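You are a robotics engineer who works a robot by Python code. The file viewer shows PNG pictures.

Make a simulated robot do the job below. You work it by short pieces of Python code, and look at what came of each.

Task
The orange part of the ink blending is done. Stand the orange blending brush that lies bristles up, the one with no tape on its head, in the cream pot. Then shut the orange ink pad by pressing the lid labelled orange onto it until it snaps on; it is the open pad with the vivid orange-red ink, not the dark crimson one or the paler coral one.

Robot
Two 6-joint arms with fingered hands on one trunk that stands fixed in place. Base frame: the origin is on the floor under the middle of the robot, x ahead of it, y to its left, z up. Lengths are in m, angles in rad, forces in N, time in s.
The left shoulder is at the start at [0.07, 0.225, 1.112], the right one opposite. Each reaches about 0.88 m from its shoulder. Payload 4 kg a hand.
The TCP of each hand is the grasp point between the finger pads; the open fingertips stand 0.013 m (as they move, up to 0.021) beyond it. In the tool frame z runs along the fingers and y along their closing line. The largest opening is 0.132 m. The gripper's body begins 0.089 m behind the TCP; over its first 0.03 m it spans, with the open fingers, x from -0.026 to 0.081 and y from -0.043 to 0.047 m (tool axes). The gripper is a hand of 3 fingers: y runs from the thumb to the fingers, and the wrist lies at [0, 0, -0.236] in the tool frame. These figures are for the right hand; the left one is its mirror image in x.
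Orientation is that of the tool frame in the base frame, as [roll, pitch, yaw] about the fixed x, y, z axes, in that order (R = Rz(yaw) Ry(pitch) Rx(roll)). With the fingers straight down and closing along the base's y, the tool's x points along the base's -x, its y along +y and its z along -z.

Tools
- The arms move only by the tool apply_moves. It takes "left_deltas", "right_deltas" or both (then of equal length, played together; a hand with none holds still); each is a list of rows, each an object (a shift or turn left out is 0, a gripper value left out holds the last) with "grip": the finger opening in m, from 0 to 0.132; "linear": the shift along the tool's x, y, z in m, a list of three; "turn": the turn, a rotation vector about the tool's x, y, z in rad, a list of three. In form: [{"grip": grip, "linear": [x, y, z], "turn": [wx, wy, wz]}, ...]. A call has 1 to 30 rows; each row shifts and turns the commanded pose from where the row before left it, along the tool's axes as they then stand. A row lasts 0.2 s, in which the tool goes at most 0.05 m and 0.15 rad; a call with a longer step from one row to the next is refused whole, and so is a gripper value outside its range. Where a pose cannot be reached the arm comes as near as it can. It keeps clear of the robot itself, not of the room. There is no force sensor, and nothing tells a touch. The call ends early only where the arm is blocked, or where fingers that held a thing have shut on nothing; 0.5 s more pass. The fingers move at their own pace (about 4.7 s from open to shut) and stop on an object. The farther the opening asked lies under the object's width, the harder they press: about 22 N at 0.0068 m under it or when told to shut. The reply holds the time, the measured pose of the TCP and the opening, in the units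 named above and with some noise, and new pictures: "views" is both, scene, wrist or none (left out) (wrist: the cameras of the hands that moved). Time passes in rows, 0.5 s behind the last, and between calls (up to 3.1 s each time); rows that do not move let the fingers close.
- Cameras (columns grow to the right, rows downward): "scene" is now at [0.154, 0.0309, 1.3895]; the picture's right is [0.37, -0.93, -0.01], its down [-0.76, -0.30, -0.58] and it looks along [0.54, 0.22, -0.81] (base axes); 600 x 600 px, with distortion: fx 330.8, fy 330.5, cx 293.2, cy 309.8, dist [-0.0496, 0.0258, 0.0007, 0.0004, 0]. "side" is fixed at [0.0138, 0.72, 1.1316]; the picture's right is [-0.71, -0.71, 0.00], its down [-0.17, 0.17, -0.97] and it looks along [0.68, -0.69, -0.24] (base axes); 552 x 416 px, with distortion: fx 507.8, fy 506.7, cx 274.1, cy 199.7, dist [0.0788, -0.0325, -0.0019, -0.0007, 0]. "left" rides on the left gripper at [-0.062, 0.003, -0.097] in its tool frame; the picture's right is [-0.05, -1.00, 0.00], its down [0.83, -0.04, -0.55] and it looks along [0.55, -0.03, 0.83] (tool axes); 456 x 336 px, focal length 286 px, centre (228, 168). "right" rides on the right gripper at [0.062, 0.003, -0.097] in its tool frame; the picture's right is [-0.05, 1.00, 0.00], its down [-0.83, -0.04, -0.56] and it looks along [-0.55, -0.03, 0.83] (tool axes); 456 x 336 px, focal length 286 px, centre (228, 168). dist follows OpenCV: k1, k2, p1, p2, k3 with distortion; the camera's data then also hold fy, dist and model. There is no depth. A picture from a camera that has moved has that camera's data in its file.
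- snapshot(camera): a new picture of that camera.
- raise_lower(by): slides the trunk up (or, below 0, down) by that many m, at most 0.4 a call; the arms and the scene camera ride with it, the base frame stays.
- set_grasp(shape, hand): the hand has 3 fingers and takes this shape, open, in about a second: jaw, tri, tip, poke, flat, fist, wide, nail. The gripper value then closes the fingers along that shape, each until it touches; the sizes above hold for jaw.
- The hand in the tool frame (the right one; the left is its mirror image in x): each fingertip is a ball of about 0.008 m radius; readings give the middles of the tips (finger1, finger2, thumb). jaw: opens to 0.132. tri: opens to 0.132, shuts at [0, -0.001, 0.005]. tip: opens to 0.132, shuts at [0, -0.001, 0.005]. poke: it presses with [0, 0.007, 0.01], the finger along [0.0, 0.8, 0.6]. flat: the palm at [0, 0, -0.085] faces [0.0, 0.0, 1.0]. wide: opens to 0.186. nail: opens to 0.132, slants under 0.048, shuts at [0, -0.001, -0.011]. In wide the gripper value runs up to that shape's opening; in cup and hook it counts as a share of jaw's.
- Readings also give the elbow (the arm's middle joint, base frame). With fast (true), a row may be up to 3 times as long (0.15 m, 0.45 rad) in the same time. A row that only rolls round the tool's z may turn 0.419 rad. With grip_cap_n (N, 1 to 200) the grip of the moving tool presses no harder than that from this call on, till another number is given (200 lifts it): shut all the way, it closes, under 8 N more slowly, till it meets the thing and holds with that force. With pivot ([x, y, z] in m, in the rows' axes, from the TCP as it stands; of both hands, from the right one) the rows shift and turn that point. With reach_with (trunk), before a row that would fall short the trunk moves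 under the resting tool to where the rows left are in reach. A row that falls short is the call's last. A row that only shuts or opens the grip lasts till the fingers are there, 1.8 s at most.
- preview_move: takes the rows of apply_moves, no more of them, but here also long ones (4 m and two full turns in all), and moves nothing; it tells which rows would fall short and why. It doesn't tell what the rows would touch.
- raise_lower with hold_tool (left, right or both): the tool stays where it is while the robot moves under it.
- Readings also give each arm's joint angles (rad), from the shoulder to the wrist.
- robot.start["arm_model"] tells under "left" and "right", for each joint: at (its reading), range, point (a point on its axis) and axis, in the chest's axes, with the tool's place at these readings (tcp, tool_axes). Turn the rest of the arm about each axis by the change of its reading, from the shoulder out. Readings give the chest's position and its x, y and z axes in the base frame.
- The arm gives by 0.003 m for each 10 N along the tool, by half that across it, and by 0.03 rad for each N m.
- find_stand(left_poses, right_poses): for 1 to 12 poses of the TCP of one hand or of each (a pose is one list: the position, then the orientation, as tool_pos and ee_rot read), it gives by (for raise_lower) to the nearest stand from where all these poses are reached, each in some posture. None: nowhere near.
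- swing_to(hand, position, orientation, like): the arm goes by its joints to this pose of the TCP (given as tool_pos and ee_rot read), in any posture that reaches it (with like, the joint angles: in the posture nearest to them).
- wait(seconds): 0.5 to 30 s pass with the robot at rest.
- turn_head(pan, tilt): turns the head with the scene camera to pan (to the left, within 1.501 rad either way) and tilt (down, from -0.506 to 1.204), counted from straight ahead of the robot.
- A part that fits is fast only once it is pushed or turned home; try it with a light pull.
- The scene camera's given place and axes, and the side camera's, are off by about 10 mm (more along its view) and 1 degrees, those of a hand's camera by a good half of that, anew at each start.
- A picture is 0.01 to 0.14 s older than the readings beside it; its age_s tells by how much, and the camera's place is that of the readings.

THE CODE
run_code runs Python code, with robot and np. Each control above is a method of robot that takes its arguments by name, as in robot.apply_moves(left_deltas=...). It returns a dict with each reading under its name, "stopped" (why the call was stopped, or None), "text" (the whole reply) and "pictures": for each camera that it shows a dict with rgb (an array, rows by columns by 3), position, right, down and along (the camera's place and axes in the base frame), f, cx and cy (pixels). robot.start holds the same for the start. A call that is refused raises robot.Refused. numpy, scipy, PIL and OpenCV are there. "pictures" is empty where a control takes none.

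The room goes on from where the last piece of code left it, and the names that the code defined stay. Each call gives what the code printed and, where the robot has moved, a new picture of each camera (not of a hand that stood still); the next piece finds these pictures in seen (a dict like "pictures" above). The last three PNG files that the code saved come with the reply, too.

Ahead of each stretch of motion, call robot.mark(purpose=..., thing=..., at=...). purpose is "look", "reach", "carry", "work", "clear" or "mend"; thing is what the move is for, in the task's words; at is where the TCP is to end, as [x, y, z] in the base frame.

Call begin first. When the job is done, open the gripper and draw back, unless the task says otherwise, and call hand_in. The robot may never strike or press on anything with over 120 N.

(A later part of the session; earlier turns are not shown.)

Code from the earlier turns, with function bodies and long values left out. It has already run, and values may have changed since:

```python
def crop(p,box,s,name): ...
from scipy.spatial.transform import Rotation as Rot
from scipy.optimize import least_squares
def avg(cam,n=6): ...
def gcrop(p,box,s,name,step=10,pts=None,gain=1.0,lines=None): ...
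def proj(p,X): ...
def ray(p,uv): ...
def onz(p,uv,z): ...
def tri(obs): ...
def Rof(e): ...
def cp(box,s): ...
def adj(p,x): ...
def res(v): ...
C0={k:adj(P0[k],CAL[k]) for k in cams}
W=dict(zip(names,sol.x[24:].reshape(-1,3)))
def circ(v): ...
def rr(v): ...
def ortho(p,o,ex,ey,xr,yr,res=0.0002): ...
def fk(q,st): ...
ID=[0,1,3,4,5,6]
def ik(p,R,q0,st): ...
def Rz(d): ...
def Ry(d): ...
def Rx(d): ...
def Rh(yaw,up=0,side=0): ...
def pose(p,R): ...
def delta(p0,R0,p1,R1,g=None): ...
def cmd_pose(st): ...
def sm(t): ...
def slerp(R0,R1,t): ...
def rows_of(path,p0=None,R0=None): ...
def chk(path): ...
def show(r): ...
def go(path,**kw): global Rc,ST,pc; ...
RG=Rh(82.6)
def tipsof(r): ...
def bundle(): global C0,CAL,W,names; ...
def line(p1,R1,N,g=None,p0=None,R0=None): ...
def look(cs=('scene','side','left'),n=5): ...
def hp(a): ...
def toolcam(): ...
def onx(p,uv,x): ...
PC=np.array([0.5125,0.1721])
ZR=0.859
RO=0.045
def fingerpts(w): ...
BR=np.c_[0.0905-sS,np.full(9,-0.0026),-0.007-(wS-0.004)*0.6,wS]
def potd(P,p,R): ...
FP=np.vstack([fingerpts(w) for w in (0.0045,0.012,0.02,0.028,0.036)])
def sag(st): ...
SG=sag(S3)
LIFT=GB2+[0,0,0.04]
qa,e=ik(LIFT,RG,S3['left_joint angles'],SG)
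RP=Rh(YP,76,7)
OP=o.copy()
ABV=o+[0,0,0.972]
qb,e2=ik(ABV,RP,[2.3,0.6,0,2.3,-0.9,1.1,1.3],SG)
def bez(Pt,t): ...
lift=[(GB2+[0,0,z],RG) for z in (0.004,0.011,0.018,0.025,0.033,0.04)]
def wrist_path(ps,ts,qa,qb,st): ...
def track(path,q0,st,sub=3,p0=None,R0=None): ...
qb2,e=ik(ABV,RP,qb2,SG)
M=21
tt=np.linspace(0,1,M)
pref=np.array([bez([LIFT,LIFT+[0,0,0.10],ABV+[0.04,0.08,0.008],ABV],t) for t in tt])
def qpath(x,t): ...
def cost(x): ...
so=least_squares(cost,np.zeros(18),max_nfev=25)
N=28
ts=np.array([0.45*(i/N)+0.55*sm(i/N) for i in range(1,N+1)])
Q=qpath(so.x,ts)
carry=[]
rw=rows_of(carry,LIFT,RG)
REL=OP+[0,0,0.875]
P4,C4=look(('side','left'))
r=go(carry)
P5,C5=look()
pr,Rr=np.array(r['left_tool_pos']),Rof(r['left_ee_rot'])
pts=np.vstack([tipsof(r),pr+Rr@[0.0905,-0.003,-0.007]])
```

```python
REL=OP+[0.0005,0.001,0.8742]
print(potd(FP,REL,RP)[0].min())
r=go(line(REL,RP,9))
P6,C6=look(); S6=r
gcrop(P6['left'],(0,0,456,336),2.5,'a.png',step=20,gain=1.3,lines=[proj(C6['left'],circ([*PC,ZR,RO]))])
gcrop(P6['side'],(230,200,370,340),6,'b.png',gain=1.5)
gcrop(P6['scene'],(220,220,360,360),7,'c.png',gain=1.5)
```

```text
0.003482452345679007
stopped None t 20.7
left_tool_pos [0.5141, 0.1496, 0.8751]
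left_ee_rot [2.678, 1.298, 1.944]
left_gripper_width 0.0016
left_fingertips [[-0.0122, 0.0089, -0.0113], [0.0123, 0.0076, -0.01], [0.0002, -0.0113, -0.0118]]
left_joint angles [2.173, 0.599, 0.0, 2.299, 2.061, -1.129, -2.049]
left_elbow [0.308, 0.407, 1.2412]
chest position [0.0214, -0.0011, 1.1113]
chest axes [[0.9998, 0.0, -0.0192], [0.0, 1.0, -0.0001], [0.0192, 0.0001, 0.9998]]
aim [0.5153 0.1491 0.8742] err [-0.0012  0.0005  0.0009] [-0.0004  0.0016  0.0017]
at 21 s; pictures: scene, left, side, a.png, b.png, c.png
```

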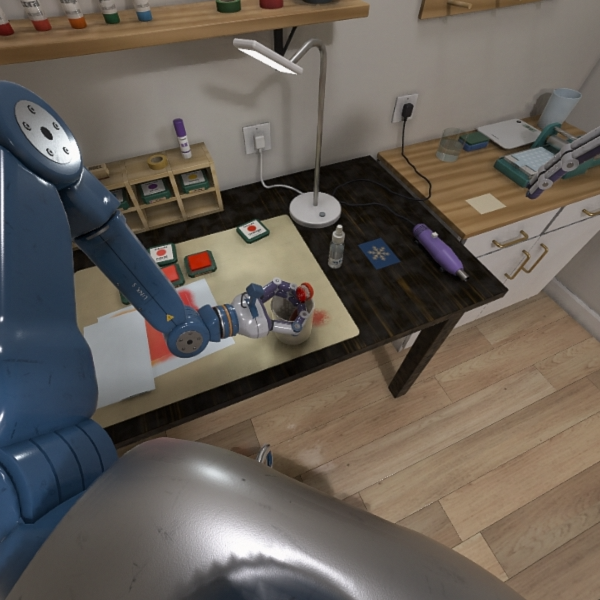

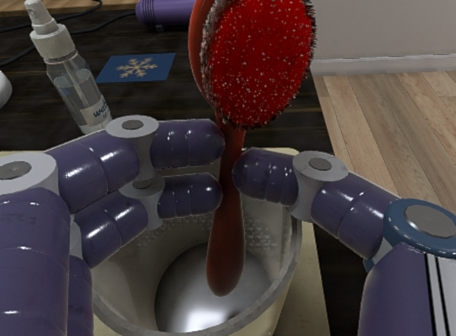

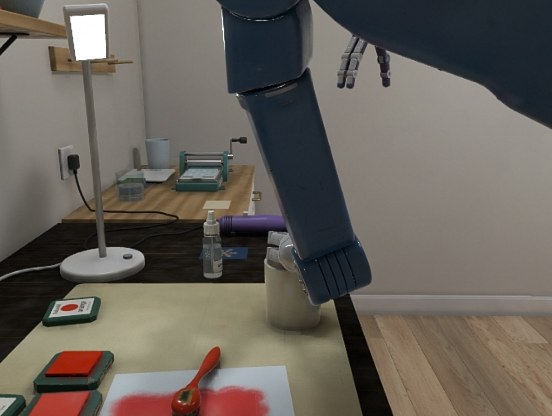

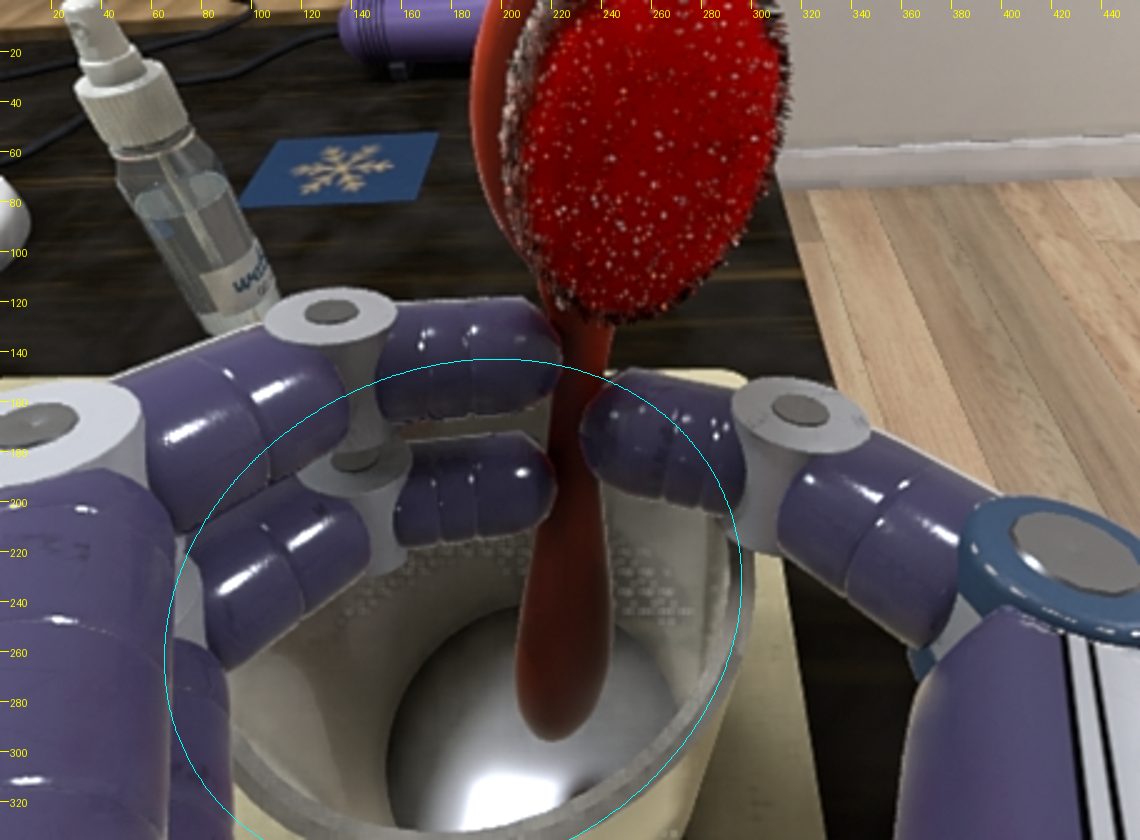

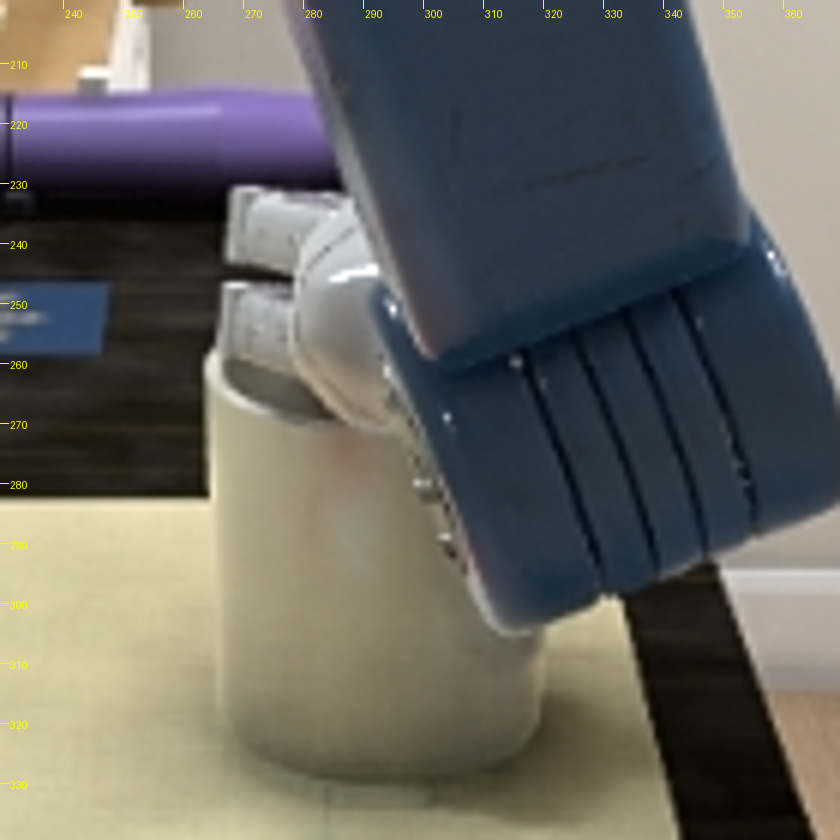

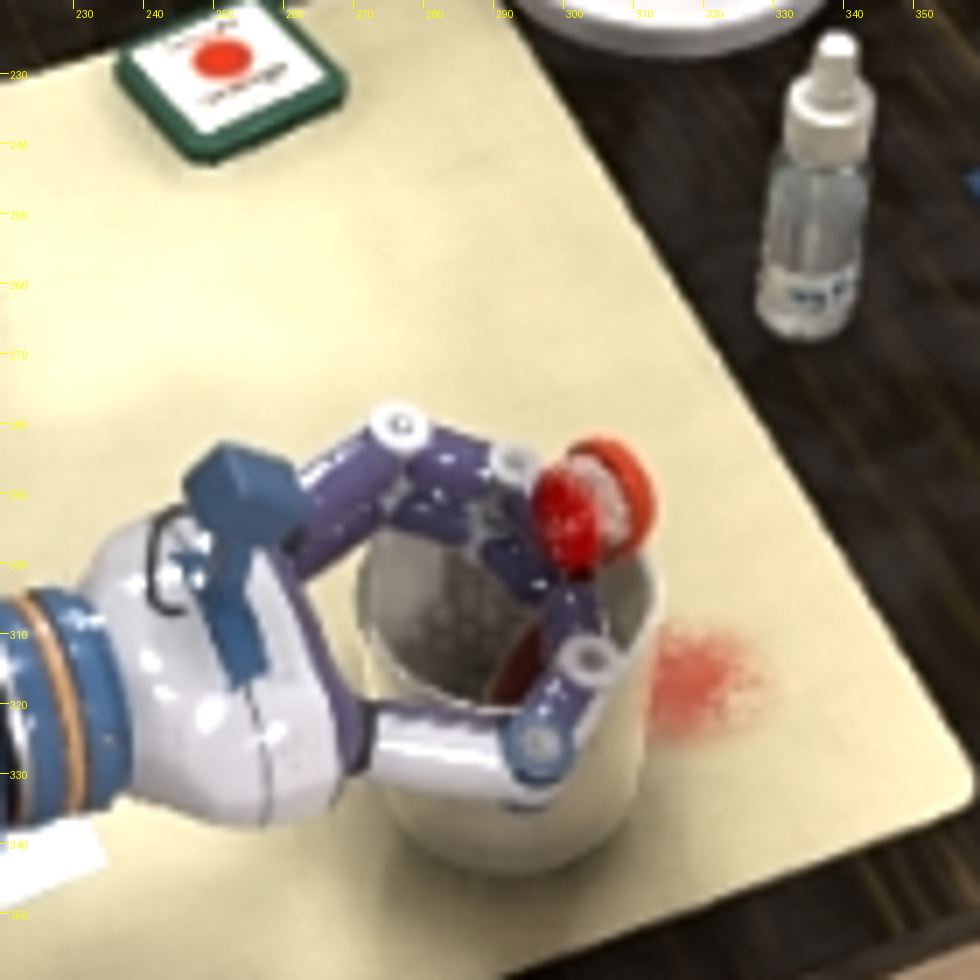

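```python
robot.mark(purpose='clear',thing='orange blending brush in the cream pot',at=REL.tolist())
r=go([(REL,RP,0.036)])
P7,C7=look(); S7=r
gcrop(P7['left'],(0,0,456,336),2.5,'a.png',step=20,gain=1.3)
gcrop(P7['scene'],(220,220,360,360),7,'c.png',gain=1.5)
```

```text
stopped None t 22.1
left_tool_pos [0.5142, 0.1496, 0.8751]
left_ee_rot [2.678, 1.298, 1.944]
left_gripper_width 0.034
left_fingertips [[-0.0123, 0.0265, -0.0112], [0.0117, 0.026, -0.0095], [-0.0003, -0.0279, -0.0112]]
left_joint angles [2.173, 0.599, 0.0, 2.299, 2.061, -1.129, -2.049]
left_elbow [0.308, 0.407, 1.2412]
chest position [0.0215, -0.0012, 1.1113]
chest axes [[0.9998, 0.0, -0.0192], [0.0, 1.0, 0.0], [0.0192, 0.0, 0.9998]]
aim [0.5153 0.1491 0.8742] err [-0.0011  0.0005  0.0009] [-0.0004  0.0016  0.0017]
at 22 s; pictures: scene, left, side, a.png, c.png
```

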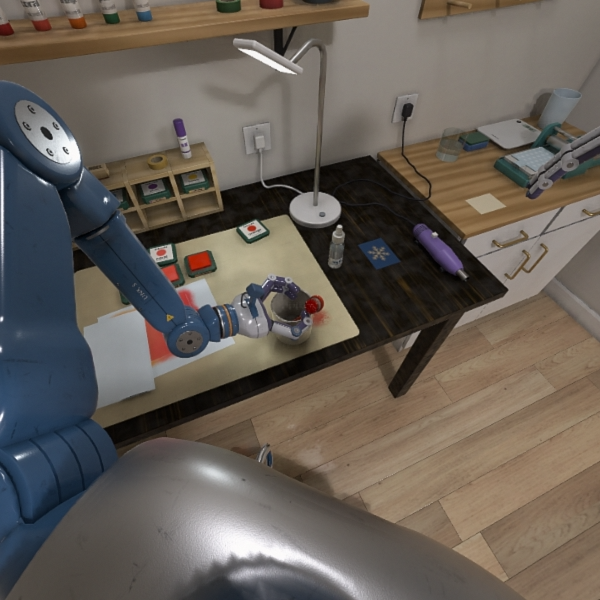

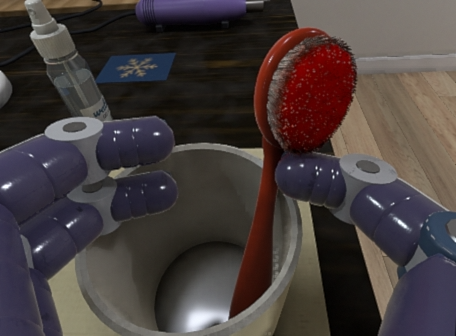

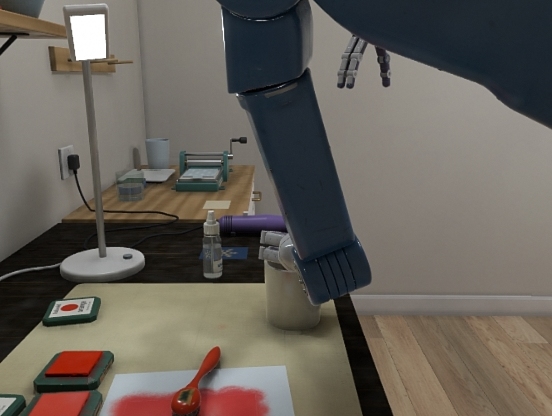

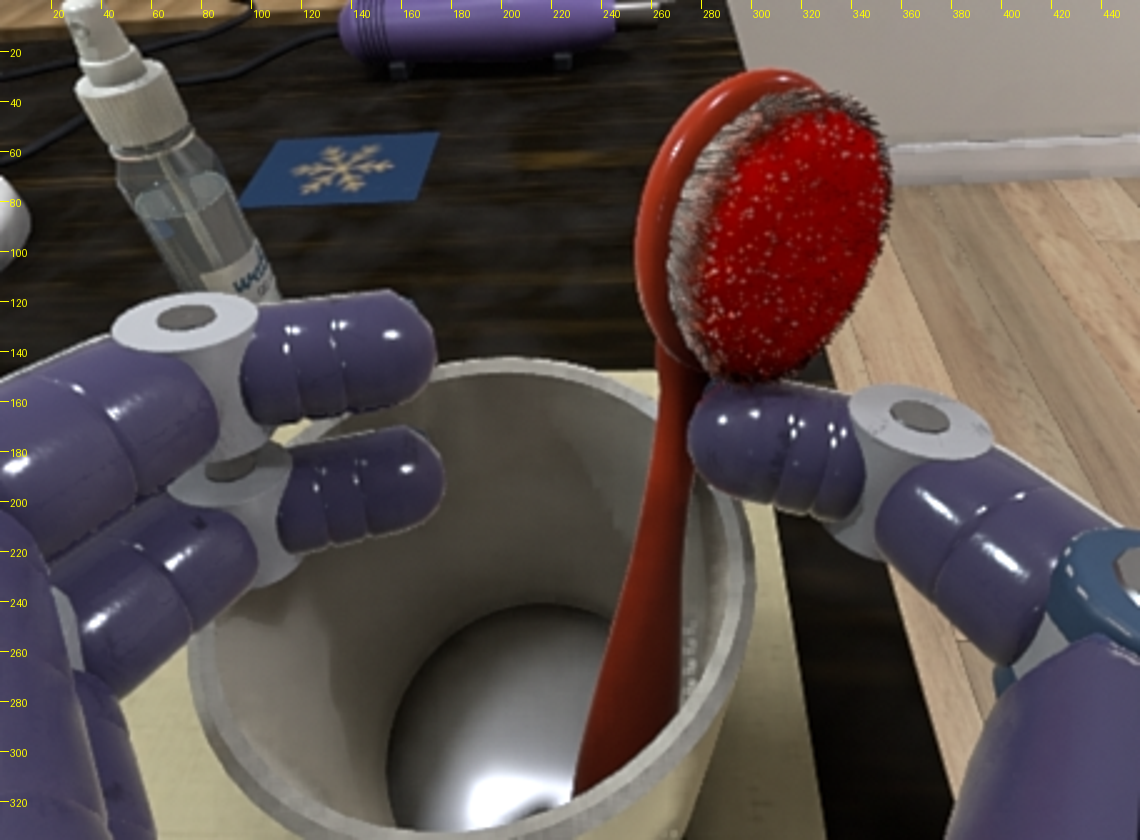

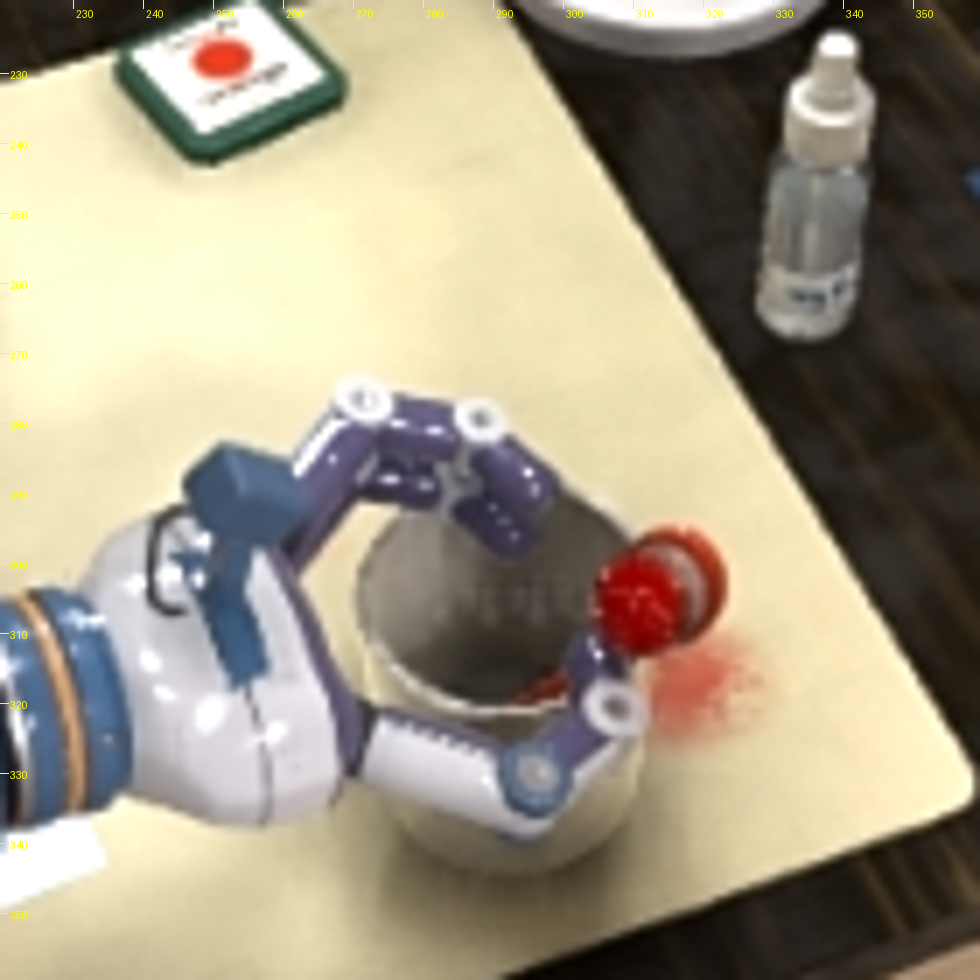

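```python
a7=cp((220,220),7); l25=cp((0,0),2.5)
HB=tri([(C7['scene'],a7(638,607)),(C7['left'],l25(790,240))]); print('bristle face',HB,RP.T@(HB-REL))
LC=np.mean([W['lid'+k] for k in 'ABCD'],0); PADC=np.mean([W['pad'+k] for k in 'ABCD'],0); print(LC,PADC)
RL=Rh(-33,28,3.5)
HI=np.array([LC[0]+0.004,LC[1]-0.003,0.935])
for dz in (0,-0.08,-0.1,-0.12):
  st=sag({'chest axes':S7['chest axes'],'chest position':[0,0,1.1113+dz]})
  for up in (18,22,25,28,32):
    q,e=ik(np.r_[HI[:2],0.783],Rh(-33,up,3.5),[1.8,0.4,0,0.7,0.4,-1,0.4],st); print(dz,up,q,round(e,4))
N=26; tr=[]
for i in range(1,N+1):
    t=0.25*(i/N)+0.75*sm(i/N)
    p=bez([REL,REL-0.13*RP[:,2]+[0,0,0.03],REL+[0.02,0.17,0.085],HI+[-0.05,-0.04,0.01],HI],t)
    tr.append((p,slerp(RP,RL,sm((t-0.08)/0.92)),0.036 if i<4 else 0.132))
head=HB+0.008*RP[:,2]
for i,(p,R,g) in enumerate(tr[:16]):
    w=min(0.132,0.036+0.0056*max(0,i-2)); F=fingerpts(w)
    if w>0.048: F2=F.copy(); F2[:,2]+=0.017; F=np.vstack([F,F2])
    d,X,_=potd(F,p,R); print(i,p,round(d.min(),4),round((np.linalg.norm(X-head,axis=1)-F[:,3]).min(),4))
Q,em=track(tr,S7['left_joint angles'],SG,2); print(em,Q[::3],Q[-1])
chk(tr)
```

```text
bristle face [0.4903 0.1257 0.9039] [-0.0321 -0.0303 -0.0103]
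[0.7743 0.4032 0.7747] [0.6064 0.4743 0.7808]
0 18 [ 1.5164  0.3153  0.      0.1868  0.2594 -1.0394  0.5775] 0.0111
0 22 [ 1.5074  0.3342  0.      0.1868  0.3382 -1.0208  0.5205] 0.0056
0 25 [ 1.4993  0.3486  0.      0.1868  0.4013 -1.0081  0.4738] 0.0017
0 28 [ 1.5873  0.3674  0.      0.372   0.4609 -0.9031  0.3773] 0.0
0 32 [ 1.6501  0.3921  0.      0.5196  0.5645 -0.8096  0.2476] 0.0
-0.08 18 [ 1.6478  0.3194  0.      0.1868  0.2029 -1.1756  0.6131] 0.0067
-0.08 22 [ 1.6407  0.339   0.      0.1867  0.2723 -1.1574  0.567 ] 0.0007
-0.08 25 [ 1.7685  0.3609  0.      0.4435  0.2992 -1.0045  0.4915] 0.0
-0.08 28 [ 1.8227  0.3814  0.      0.5617  0.3501 -0.9198  0.4226] 0.0
-0.08 32 [ 1.8671  0.4081  0.      0.6685  0.4354 -0.838   0.3216] 0.0
-0.1 18 [ 1.6803  0.3195  0.      0.1868  0.19   -1.2057  0.6214] 0.0067
-0.1 22 [ 1.6738  0.3392  0.      0.1868  0.2573 -1.1875  0.5778] 0.0006
-0.1 25 [ 1.8067  0.3615  0.      0.4525  0.2789 -1.0286  0.5065] 0.0
-0.1 28 [ 1.8616  0.3823  0.      0.571   0.3259 -0.9428  0.4419] 0.0
-0.1 32 [ 1.9075  0.4094  0.      0.6793  0.4053 -0.8584  0.3468] 0.0
-0.12 18 [ 1.7127  0.3193  0.      0.1868  0.1774 -1.2341  0.6295] 0.007
-0.12 22 [ 1.7066  0.3389  0.      0.1868  0.2429 -1.2159  0.5883] 0.0008
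-0.12 25 [ 1.837   0.3611  0.      0.4465  0.2614 -1.0603  0.5226] 0.0
-0.12 28 [ 1.8949  0.3822  0.      0.5697  0.3039 -0.9713  0.462 ] 0.0
-0.12 32 [ 1.9435  0.4098  0.      0.6818  0.3773 -0.8833  0.3726] 0.0
0 [0.5106 0.1534 0.8773] 0.006 0.0257
1 [0.5044 0.1597 0.8818] 0.0093 0.0295
2 [0.4977 0.168  0.8873] 0.0138 0.0366
3 [0.4915 0.1779 0.8937] 0.0203 0.0459
4 [0.4868 0.1893 0.9005] 0.028 0.0565
5 [0.4846 0.2019 0.9075] 0.0314 0.0515
6 [0.4854 0.2155 0.9144] 0.0406 0.0622
7 [0.4899 0.2298 0.921 ] 0.047 0.0728
8 [0.4984 0.2445 0.927 ] 0.0521 0.0834
9 [0.5109 0.2594 0.9323] 0.0569 0.092
10 [0.5271 0.2741 0.9368] 0.0618 0.1015
11 [0.5466 0.2884 0.9403] 0.0672 0.1128
12 [0.5687 0.3022 0.9429] 0.0738 0.1264
13 [0.5928 0.3152 0.9445] 0.0828 0.1423
14 [0.6178 0.3273 0.9454] 0.0949 0.1601
15 [0.6429 0.3385 0.9455] 0.1095 0.1789
0.0680959050471748 [[ 2.1929  0.6633  0.      2.3092  2.03   -1.0802 -2.0714]
 [ 2.3662  1.1233  0.      2.367   1.8812 -0.6746 -2.2097]
 [ 2.6059  1.5705  0.      2.3425  2.0176 -0.194  -2.5005]
 [ 2.8828  1.5708  0.      2.2233  1.5421  0.2395 -1.8206]
 [ 2.9671  1.4161  0.      2.0796  1.8576  0.3776 -1.9578]
 [ 2.6951  0.7943  0.      1.8474  2.8623  0.2305 -2.5335]
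 [ 2.4977  0.4789  0.      1.5811  2.8623  0.3111 -2.291 ]
 [ 2.3379  0.3582  0.      1.3254  2.8623  0.4326 -2.2049]
 [ 2.2634  0.3295  0.      1.2026  2.8623  0.4828 -2.1884]] [ 2.2538  0.3276  0.      1.1872  2.8623  0.4871 -2.1877]
n 26 max step 0.027825177483378618 0.07493795124772334
left hand would fall short: row 7, 8, 9, 12 (row 7: the arm can't take that pose from this posture; short by 0.015 m and 0.017 rad; no clear posture reaches the last pose from here; it does with the tool turned by [0.035, -0.244, 0.07] rad about the base axes; with reach_with the robot looks for a place from which the rows are in reach)
left fingertips at the last pose, as now bent (base frame): [[0.796, 0.419, 0.952], [0.779, 0.43, 0.94], [0.758, 0.379, 0.944]]
at 22 s; pictures: scene, side
```

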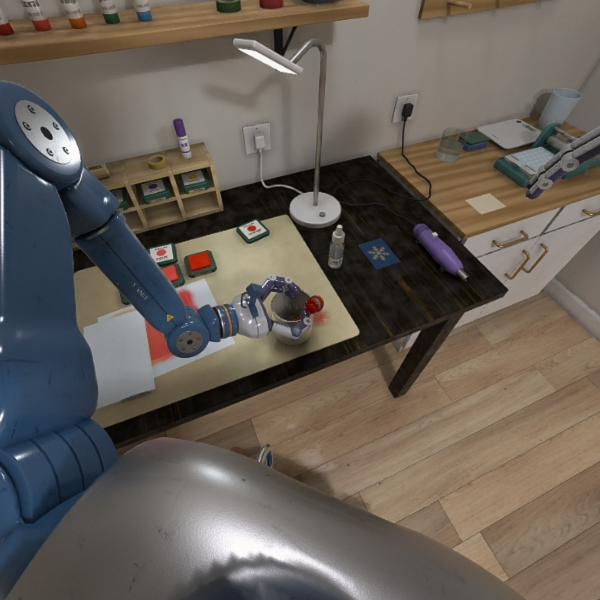

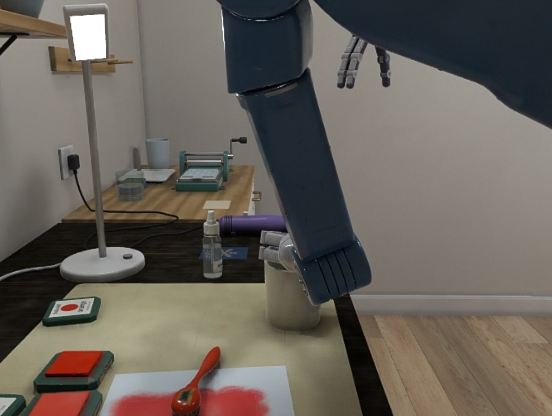

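```python
LA=tri([(C7['scene'],(252,40)),(C0['side'],(63,6))]); LB=tri([(C7['scene'],(233,41)),(C0['side'],(107,4))]); print('lamp end',LA,LB)
for uv in [(63,6),(107,4)]:
    d=ray(C0['side'],uv); X=C0['side']['position']+np.outer(np.arange(0.74,0.9,0.02),d); print(np.c_[X,proj(C7['scene'],X)])
HI=np.array([LC[0]+0.004,LC[1]-0.003,0.912])
def plan(qa,qb,st,ref,wts,K=4,nf=25):
    M=21; tt=np.linspace(0,1,M); pref=np.array([ref(t) for t in tt]); Wt=np.array([wts(t) for t in tt])
    def qp(x,t):
        B=np.array([np.sin(np.pi*k*np.asarray(t)) for k in range(1,K+1)]).T
        Q=qa+np.outer(t,qb-qa); Q[:,ID]+=B@x.reshape(K,6); return Q
    def cost(x):
        Q=qp(x,tt); F=[fk(q,st) for q in Q]
        P=np.array([f[0] for f in F]); w=Rot.from_matrix([F[i+1][1]@F[i][1].T for i in range(M-1)]).as_rotvec()
        return np.r_[((P-pref)*Wt).ravel(),2.5*w.ravel(),0.35*np.diff(Q,axis=0).ravel(),1.0*np.diff(Q[:,:4],axis=0).ravel(),5*np.maximum(Q[:,5]+0.35,0),5*np.maximum(Q[:,0]-2.85,0),5*np.maximum(Q[:,3]-2.46,0)]
    so=least_squares(cost,np.zeros(6*K),max_nfev=nf); return lambda t:qp(so.x,t)
q7,_=ik(REL,RP,S7['left_joint angles'],SG); qh,e=ik(HI,RL,[2,0.4,0,0.6,0.3,-1,0.4],SG); print(q7,qh,e)
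ref=lambda t:bez([REL,REL-0.07*RP[:,2]+[0,0,0.025],REL+[0.05,0.13,0.06],HI+[-0.06,-0.055,0.012],HI],t)
qf=plan(q7,qh,SG,ref,lambda t:np.array([1,1,1.3])*(20 if t<0.2 else 5))
N=24; ts=np.array([0.25*(i/N)+0.75*sm(i/N) for i in range(1,N+1)]); tr=[]
for i,q in enumerate(qf(ts)):
    p,R,pts=fk(q,SG); R=Rot.from_matrix(R).as_matrix(); tr.append((p,R,0.036 if i<3 else 0.132))
    w=min(0.132,0.036+0.0056*max(0,i-2)); F=fingerpts(w)
    if w>0.048: F2=F.copy(); F2[:,2]+=0.017; F=np.vstack([F,F2])
    d,X,_=potd(F,p,R); print(i,p,round(d.min(),4),round((np.linalg.norm(X-head,axis=1)-F[:,3]).min(),4),q,pts[5])
tr[-1]=(HI,RL,0.132); chk(tr); print(sum(np.linalg.norm(r['turn']) for r in rows_of(tr)))
gcrop(P7['scene'],(220,20,340,90),8,'a.png',gain=1.2)
```

```text
lamp end [0.7865 0.3625 1.2207] [0.7001 0.3466 1.23  ]
[[  0.6895   0.4088   1.2139 199.9903  55.3798]
 [  0.7076   0.4006   1.2161 209.6141  50.8379]
 [  0.7257   0.3924   1.2184 219.0248  46.4047]
 [  0.7438   0.3842   1.2206 228.2287  42.0759]
 [  0.7619   0.3761   1.2229 237.2317  37.8473]
 [  0.78     0.3679   1.2251 246.0397  33.7148]
 [  0.7981   0.3597   1.2273 254.6585  29.6742]
 [  0.8162   0.3515   1.2296 263.0938  25.7215]
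 [  0.8344   0.3433   1.2318 271.3512  21.8527]]
[[  0.6658   0.3624   1.2191 216.5759  60.0812]
 [  0.6833   0.353    1.2215 227.0008  55.3838]
 [  0.7008   0.3436   1.2239 237.2103  50.7937]
 [  0.7182   0.3341   1.2262 247.2099  46.3066]
 [  0.7357   0.3247   1.2286 257.0049  41.9181]
 [  0.7532   0.3152   1.231  266.6009  37.6241]
 [  0.7707   0.3058   1.2334 276.0033  33.4202]
 [  0.7881   0.2964   1.2358 285.2176  29.3021]
 [  0.8056   0.2869   1.2381 294.2492  25.2655]]
[ 2.1721  0.6013  0.      2.2936  2.0569 -1.1257 -2.0468] [ 1.9278  0.3855  0.      0.6022  0.2896 -0.9682  0.4661] 2.1419455386949987e-10
0 [0.5142 0.1528 0.8765] 0.0046 0.0246 [ 2.1963  0.6491  0.      2.2952  2.0253 -1.0698 -2.0393] [0.3435 0.3054 0.935 ]
1 [0.5122 0.1577 0.8799] 0.0065 0.0259 [ 2.2324  0.72    0.      2.2973  1.9776 -0.9864 -2.027 ] [0.3443 0.3124 0.9406]
2 [0.5095 0.163  0.8842] 0.0099 0.0288 [ 2.2786  0.8083  0.      2.2986  1.9147 -0.8811 -2.0067] [0.3452 0.3207 0.9473]
3 [0.5067 0.1683 0.8889] 0.0139 0.0323 [ 2.3318  0.9046  0.      2.2967  1.8372 -0.7623 -1.9718] [0.3468 0.3296 0.9544]
4 [0.5055 0.174  0.8934] 0.0188 0.0367 [ 2.3883  0.9961  0.      2.2878  1.7451 -0.6417 -1.9123] [0.3503 0.3386 0.9617]
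5 [0.5079 0.1814 0.8971] 0.0176 0.027 [ 2.4435  1.068   0.      2.268   1.6385 -0.5323 -1.8173] [0.3569 0.3482 0.9693]
6 [0.5156 0.1919 0.9001] 0.0213 0.0336 [ 2.4929  1.1078  0.      2.2347  1.518  -0.4458 -1.6797] [0.3675 0.3587 0.9781]
7 [0.5286 0.2059 0.9034] 0.0321 0.0421 [ 2.5327  1.1096  0.      2.1874  1.3864 -0.3891 -1.5007] [0.3821 0.3704 0.9891]
8 [0.5451 0.2219 0.9078] 0.0413 0.0541 [ 2.5607  1.0765  0.      2.1287  1.2482 -0.3622 -1.2919] [0.3998 0.3824 1.0027]
9 [0.5628 0.238  0.9132] 0.043 0.0703 [ 2.5755  1.0187  0.      2.0619  1.1104 -0.3596 -1.0723] [0.4194 0.3937 1.0183]
10 [0.5804 0.2535 0.9181] 0.0478 0.0882 [ 2.5765  0.9489  0.      1.9892  0.9804 -0.3737 -0.8611] [0.4396 0.4036 1.0344]
11 [0.5978 0.2691 0.921 ] 0.0535 0.1069 [ 2.563   0.8767  0.      1.9092  0.8644 -0.3993 -0.6708] [0.4604 0.4127 1.049 ]
12 [0.6161 0.2859 0.9219] 0.063 0.1274 [ 2.5343  0.8065  0.      1.8179  0.766  -0.4348 -0.504 ] [0.4822 0.4218 1.0615]
13 [0.6363 0.3039 0.9216] 0.0782 0.15 [ 2.4905  0.7383  0.      1.7111  0.6851 -0.4807 -0.3561] [0.506  0.4312 1.0722]
14 [0.6585 0.3217 0.9211] 0.0975 0.1742 [ 2.4334  0.6717  0.      1.5876  0.6191 -0.5372 -0.2209] [0.5321 0.4401 1.0819]
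15 [0.6815 0.3375 0.921 ] 0.1186 0.1979 [ 2.3664  0.608   0.      1.4506  0.5636 -0.6016 -0.095 ] [0.5594 0.447  1.0911]
16 [0.7039 0.3505 0.9209] 0.1389 0.2196 [ 2.2942  0.5505  0.      1.3069  0.5148 -0.6692  0.0212] [0.5864 0.4512 1.0994]
17 [0.724  0.3609 0.9204] 0.1568 0.2384 [ 2.2213  0.5022  0.      1.1642  0.47   -0.7348  0.1254] [0.6108 0.453  1.1063]
18 [0.7408 0.37   0.9192] 0.1717 0.2541 [ 2.1516  0.4645  0.      1.0293  0.4283 -0.7945  0.2157] [0.6314 0.4533 1.1114]
19 [0.754  0.3784 0.9175] 0.1837 0.2665 [ 2.0881  0.4367  0.      0.9072  0.3897 -0.8462  0.2917] [0.6477 0.4531 1.115 ]
20 [0.7638 0.3861 0.9157] 0.195 0.278 [ 2.0326  0.4167  0.      0.8013  0.3555 -0.8895  0.3541] [0.6599 0.4527 1.1173]
21 [0.7708 0.3925 0.9141] 0.2039 0.287 [ 1.9866  0.4023  0.      0.7138  0.3267 -0.9244  0.4039] [0.6687 0.452  1.1187]
22 [0.7755 0.3973 0.9128] 0.2102 0.2934 [ 1.9513  0.3921  0.      0.6468  0.3044 -0.9507  0.4413] [0.6747 0.451  1.1197]
23 [0.7783 0.4002 0.912 ] 0.214 0.2974 [ 1.9278  0.3855  0.      0.6022  0.2896 -0.9682  0.4661] [0.6784 0.45   1.1203]
n 24 max step 0.028402726412180578 0.062260833568755246
left hand would fall short: row 24 (row 24: the arm is stretched; short by 0.005 m and 0.017 rad; no clear posture reaches the last pose from here; it does with the tool turned by [0.035, -0.244, 0.07] rad about the base axes; with reach_with the robot looks for a place from which the rows are in reach)
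left fingertips at the last pose, as now bent (base frame): [[0.796, 0.419, 0.93], [0.779, 0.43, 0.917], [0.758, 0.379, 0.921]]
0.9884485891158422
at 22 s; pictures: scene, side, a.png
```

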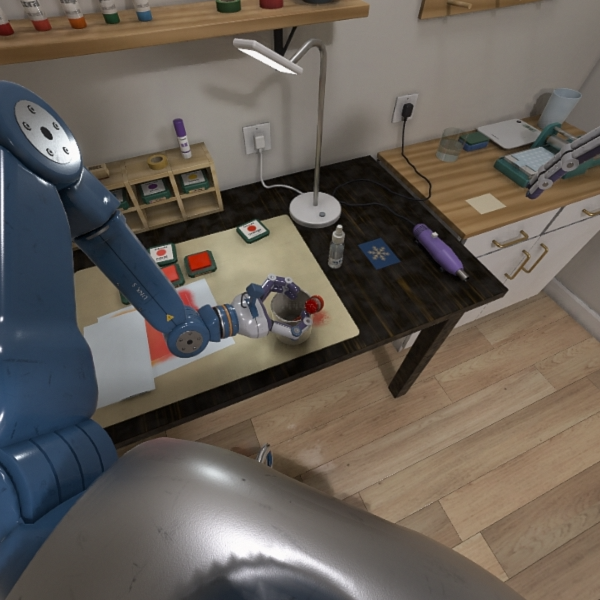

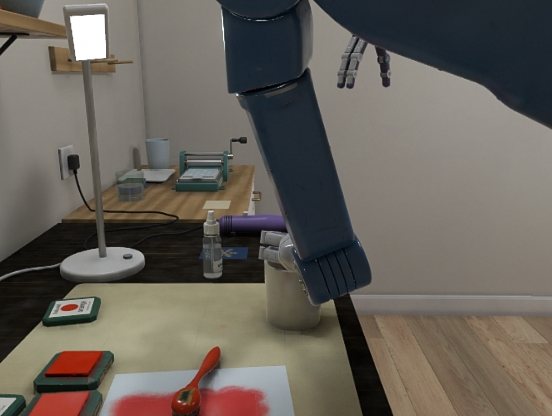

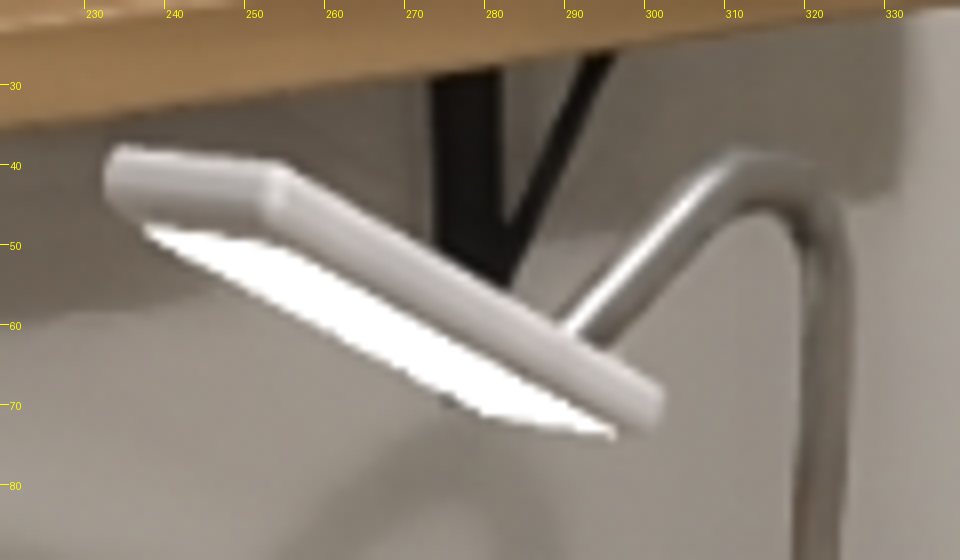

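```python
RL=Rh(-33,32,3.8)
qh,e=ik(HI,RL,qh,SG); print(qh,e)
qf=plan(q7,qh,SG,ref,lambda t:np.array([1,1,1.3])*(20 if t<0.2 else 5))
N=22; ts=np.array([0.25*(i/N)+0.75*sm(i/N) for i in range(1,N+1)]); tr=[]; cl=[]
for i,q in enumerate(qf(ts)):
    p,R,pts=fk(q,SG); R=Rot.from_matrix(R).as_matrix(); tr.append((p,R,0.036 if i<3 else 0.10))
    w=min(0.10,0.036+0.0056*max(0,i-2)); F=fingerpts(w)
    if w>0.048: F2=F.copy(); F2[:,2]+=0.02; F=np.vstack([F,F2])
    d,X,_=potd(F,p,R); cl.append((d.min(),(np.linalg.norm(X-head,axis=1)-F[:,3]).min()))
print(np.array(cl)[:10].T)
tr[-1]=(HI,RL,0.10); chk(tr)
ok=robot.preview_move(left_deltas=rows_of(tr))['text'].startswith('every')
if ok and np.array(cl)[:,0].min()>0.003 and np.array(cl)[:,1].min()>0.022:
    robot.mark(purpose='reach',thing='lid labelled orange',at=[float(HI[0]),float(HI[1]),0.783])
    r=go(tr)
    P8,C8=look(); S8=r
    lp=np.array([W['lid'+k] for k in 'ABCD'])
    gcrop(P8['left'],(0,0,456,336),3,'a.png',step=20,gain=1.2,pts=proj(C8['left'],lp))
    gcrop(P8['side'],(230,200,370,340),6,'b.png',gain=1.5)
```

```text
[ 1.9792  0.4132  0.      0.7189  0.3583 -0.8727  0.3771] 2.1117098512274412e-09
[[0.0048 0.007  0.0108 0.0157 0.0211 0.0189 0.0269 0.038  0.0395 0.0438]
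 [0.0248 0.0265 0.0299 0.0338 0.0383 0.0274 0.0348 0.0468 0.0652 0.0861]]
n 22 max step 0.030763654975587407 0.06461056853415843
every row is in reach
left fingertips at the last pose, as now bent (base frame): [[0.795, 0.419, 0.93], [0.779, 0.431, 0.916], [0.757, 0.38, 0.92]]
stopped None t 27.7
left_tool_pos [0.7773, 0.4022, 0.9128]
left_ee_rot [3.068, 0.551, 2.523]
left_gripper_width 0.0989
left_fingertips [[-0.0122, 0.0585, 0.0048], [0.0118, 0.0585, 0.0045], [-0.0004, -0.0586, 0.0038]]
left_joint angles [1.976, 0.414, 0.0, 0.707, 0.356, -0.888, 0.379]
left_elbow [0.3534, 0.3577, 1.2028]
chest position [0.0215, -0.0011, 1.1113]
chest axes [[0.9998, 0.0, -0.0193], [0.0, 1.0, 0.0], [0.0193, 0.0, 0.9998]]
aim [0.7783 0.4002 0.912 ] err [-0.001   0.002   0.0008] [ 0.0004  0.0072 -0.0036]
at 28 s; pictures: scene, left, side, a.png, b.png
```

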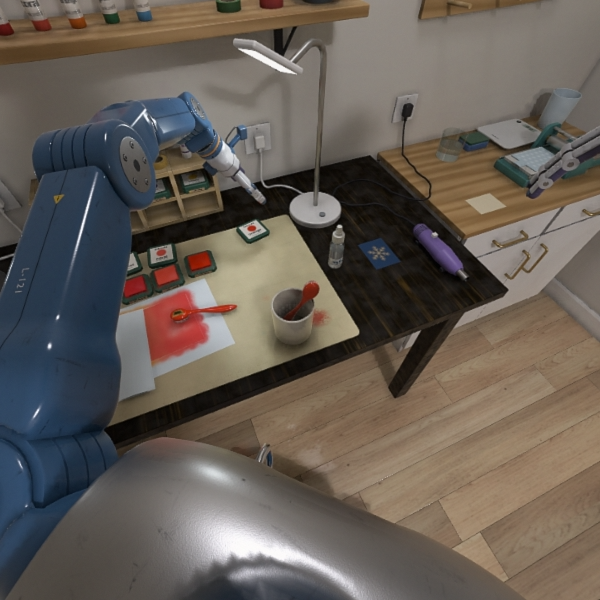

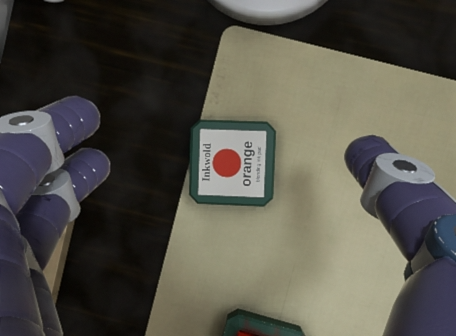

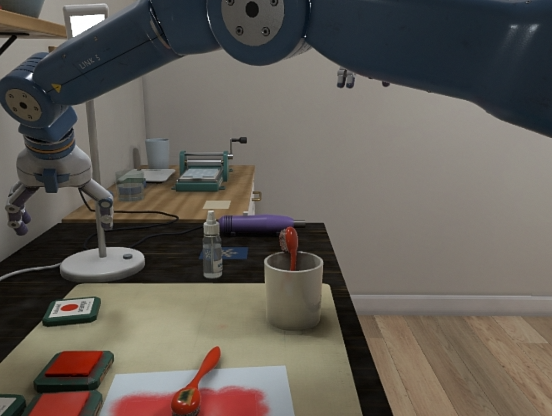

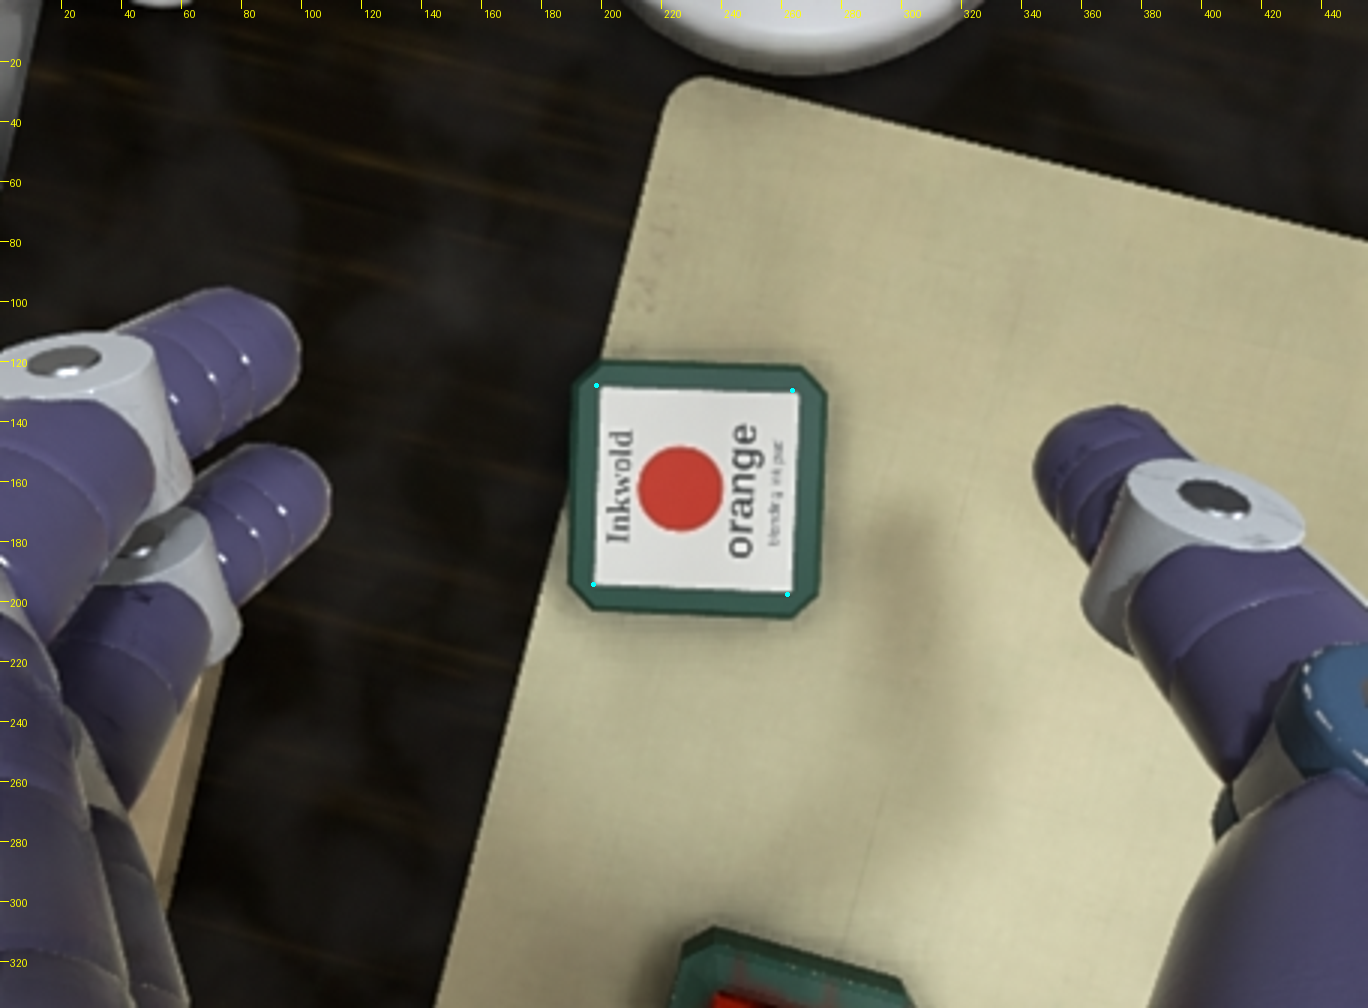

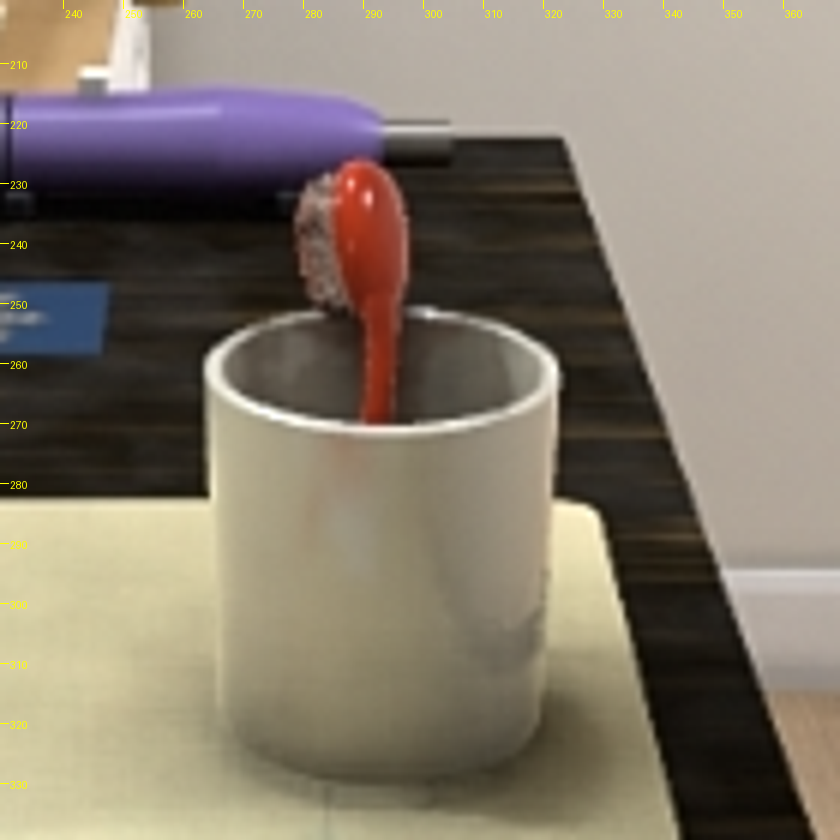

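```python
r=robot.set_grasp(shape='jaw',hand='left'); show(r)
r=robot.raise_lower(by=-0.085); show(r); ST=r; S9=r
pc,Rc=cmd_pose(r); print(pc,Rot.from_matrix(Rc@RL.T).as_rotvec())
P9,C9=look()
gcrop(P9['left'],(140,70,320,250),6,'a.png',step=10,gain=1.2,pts=proj(C9['left'],lp))
gcrop(P8['left'],(180,110,290,220),9,'b.png',step=10,gain=1.2)
gcrop(P9['side'],(0,220,140,340),8,'c.png',step=10,gain=1.6,pts=proj(C9['side'],tipsof(r)))
```

```text
stopped None t 28.6
left_tool_pos [0.7774, 0.4022, 0.9128]
left_ee_rot [3.068, 0.551, 2.523]
left_gripper_width 0.1301
left_fingertips [[-0.0121, 0.074, 0.0047], [0.012, 0.0736, 0.0046], [-0.0001, -0.073, 0.0048]]
left_joint angles [1.976, 0.414, 0.0, 0.707, 0.356, -0.887, 0.377]
left_elbow [0.3534, 0.3577, 1.2028]
chest position [0.0215, -0.0012, 1.1113]
chest axes [[0.9998, 0.0, -0.0193], [0.0, 1.0, 0.0], [0.0193, 0.0, 0.9998]]
stopped None t 30.3
left_tool_pos [0.7779, 0.4013, 0.8297]
left_ee_rot [3.073, 0.55, 2.526]
left_gripper_width 0.1302
left_fingertips [[-0.0121, 0.074, 0.0047], [0.0123, 0.0741, 0.0046], [-0.0004, -0.0752, 0.0045]]
left_joint angles [1.955, 0.41, 0.0, 0.667, 0.358, -0.915, 0.389]
left_elbow [0.3559, 0.3538, 1.1101]
chest position [0.0189, -0.0003, 1.0264]
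chest axes [[0.9998, 0.0, -0.0188], [0.0, 1.0, 0.0001], [0.0188, -0.0001, 0.9998]]
[0.7769 0.4018 0.8271] [-0.      0.0004 -0.0006]
at 30 s; pictures: scene, right, left, side, a.png, b.png, c.png
```

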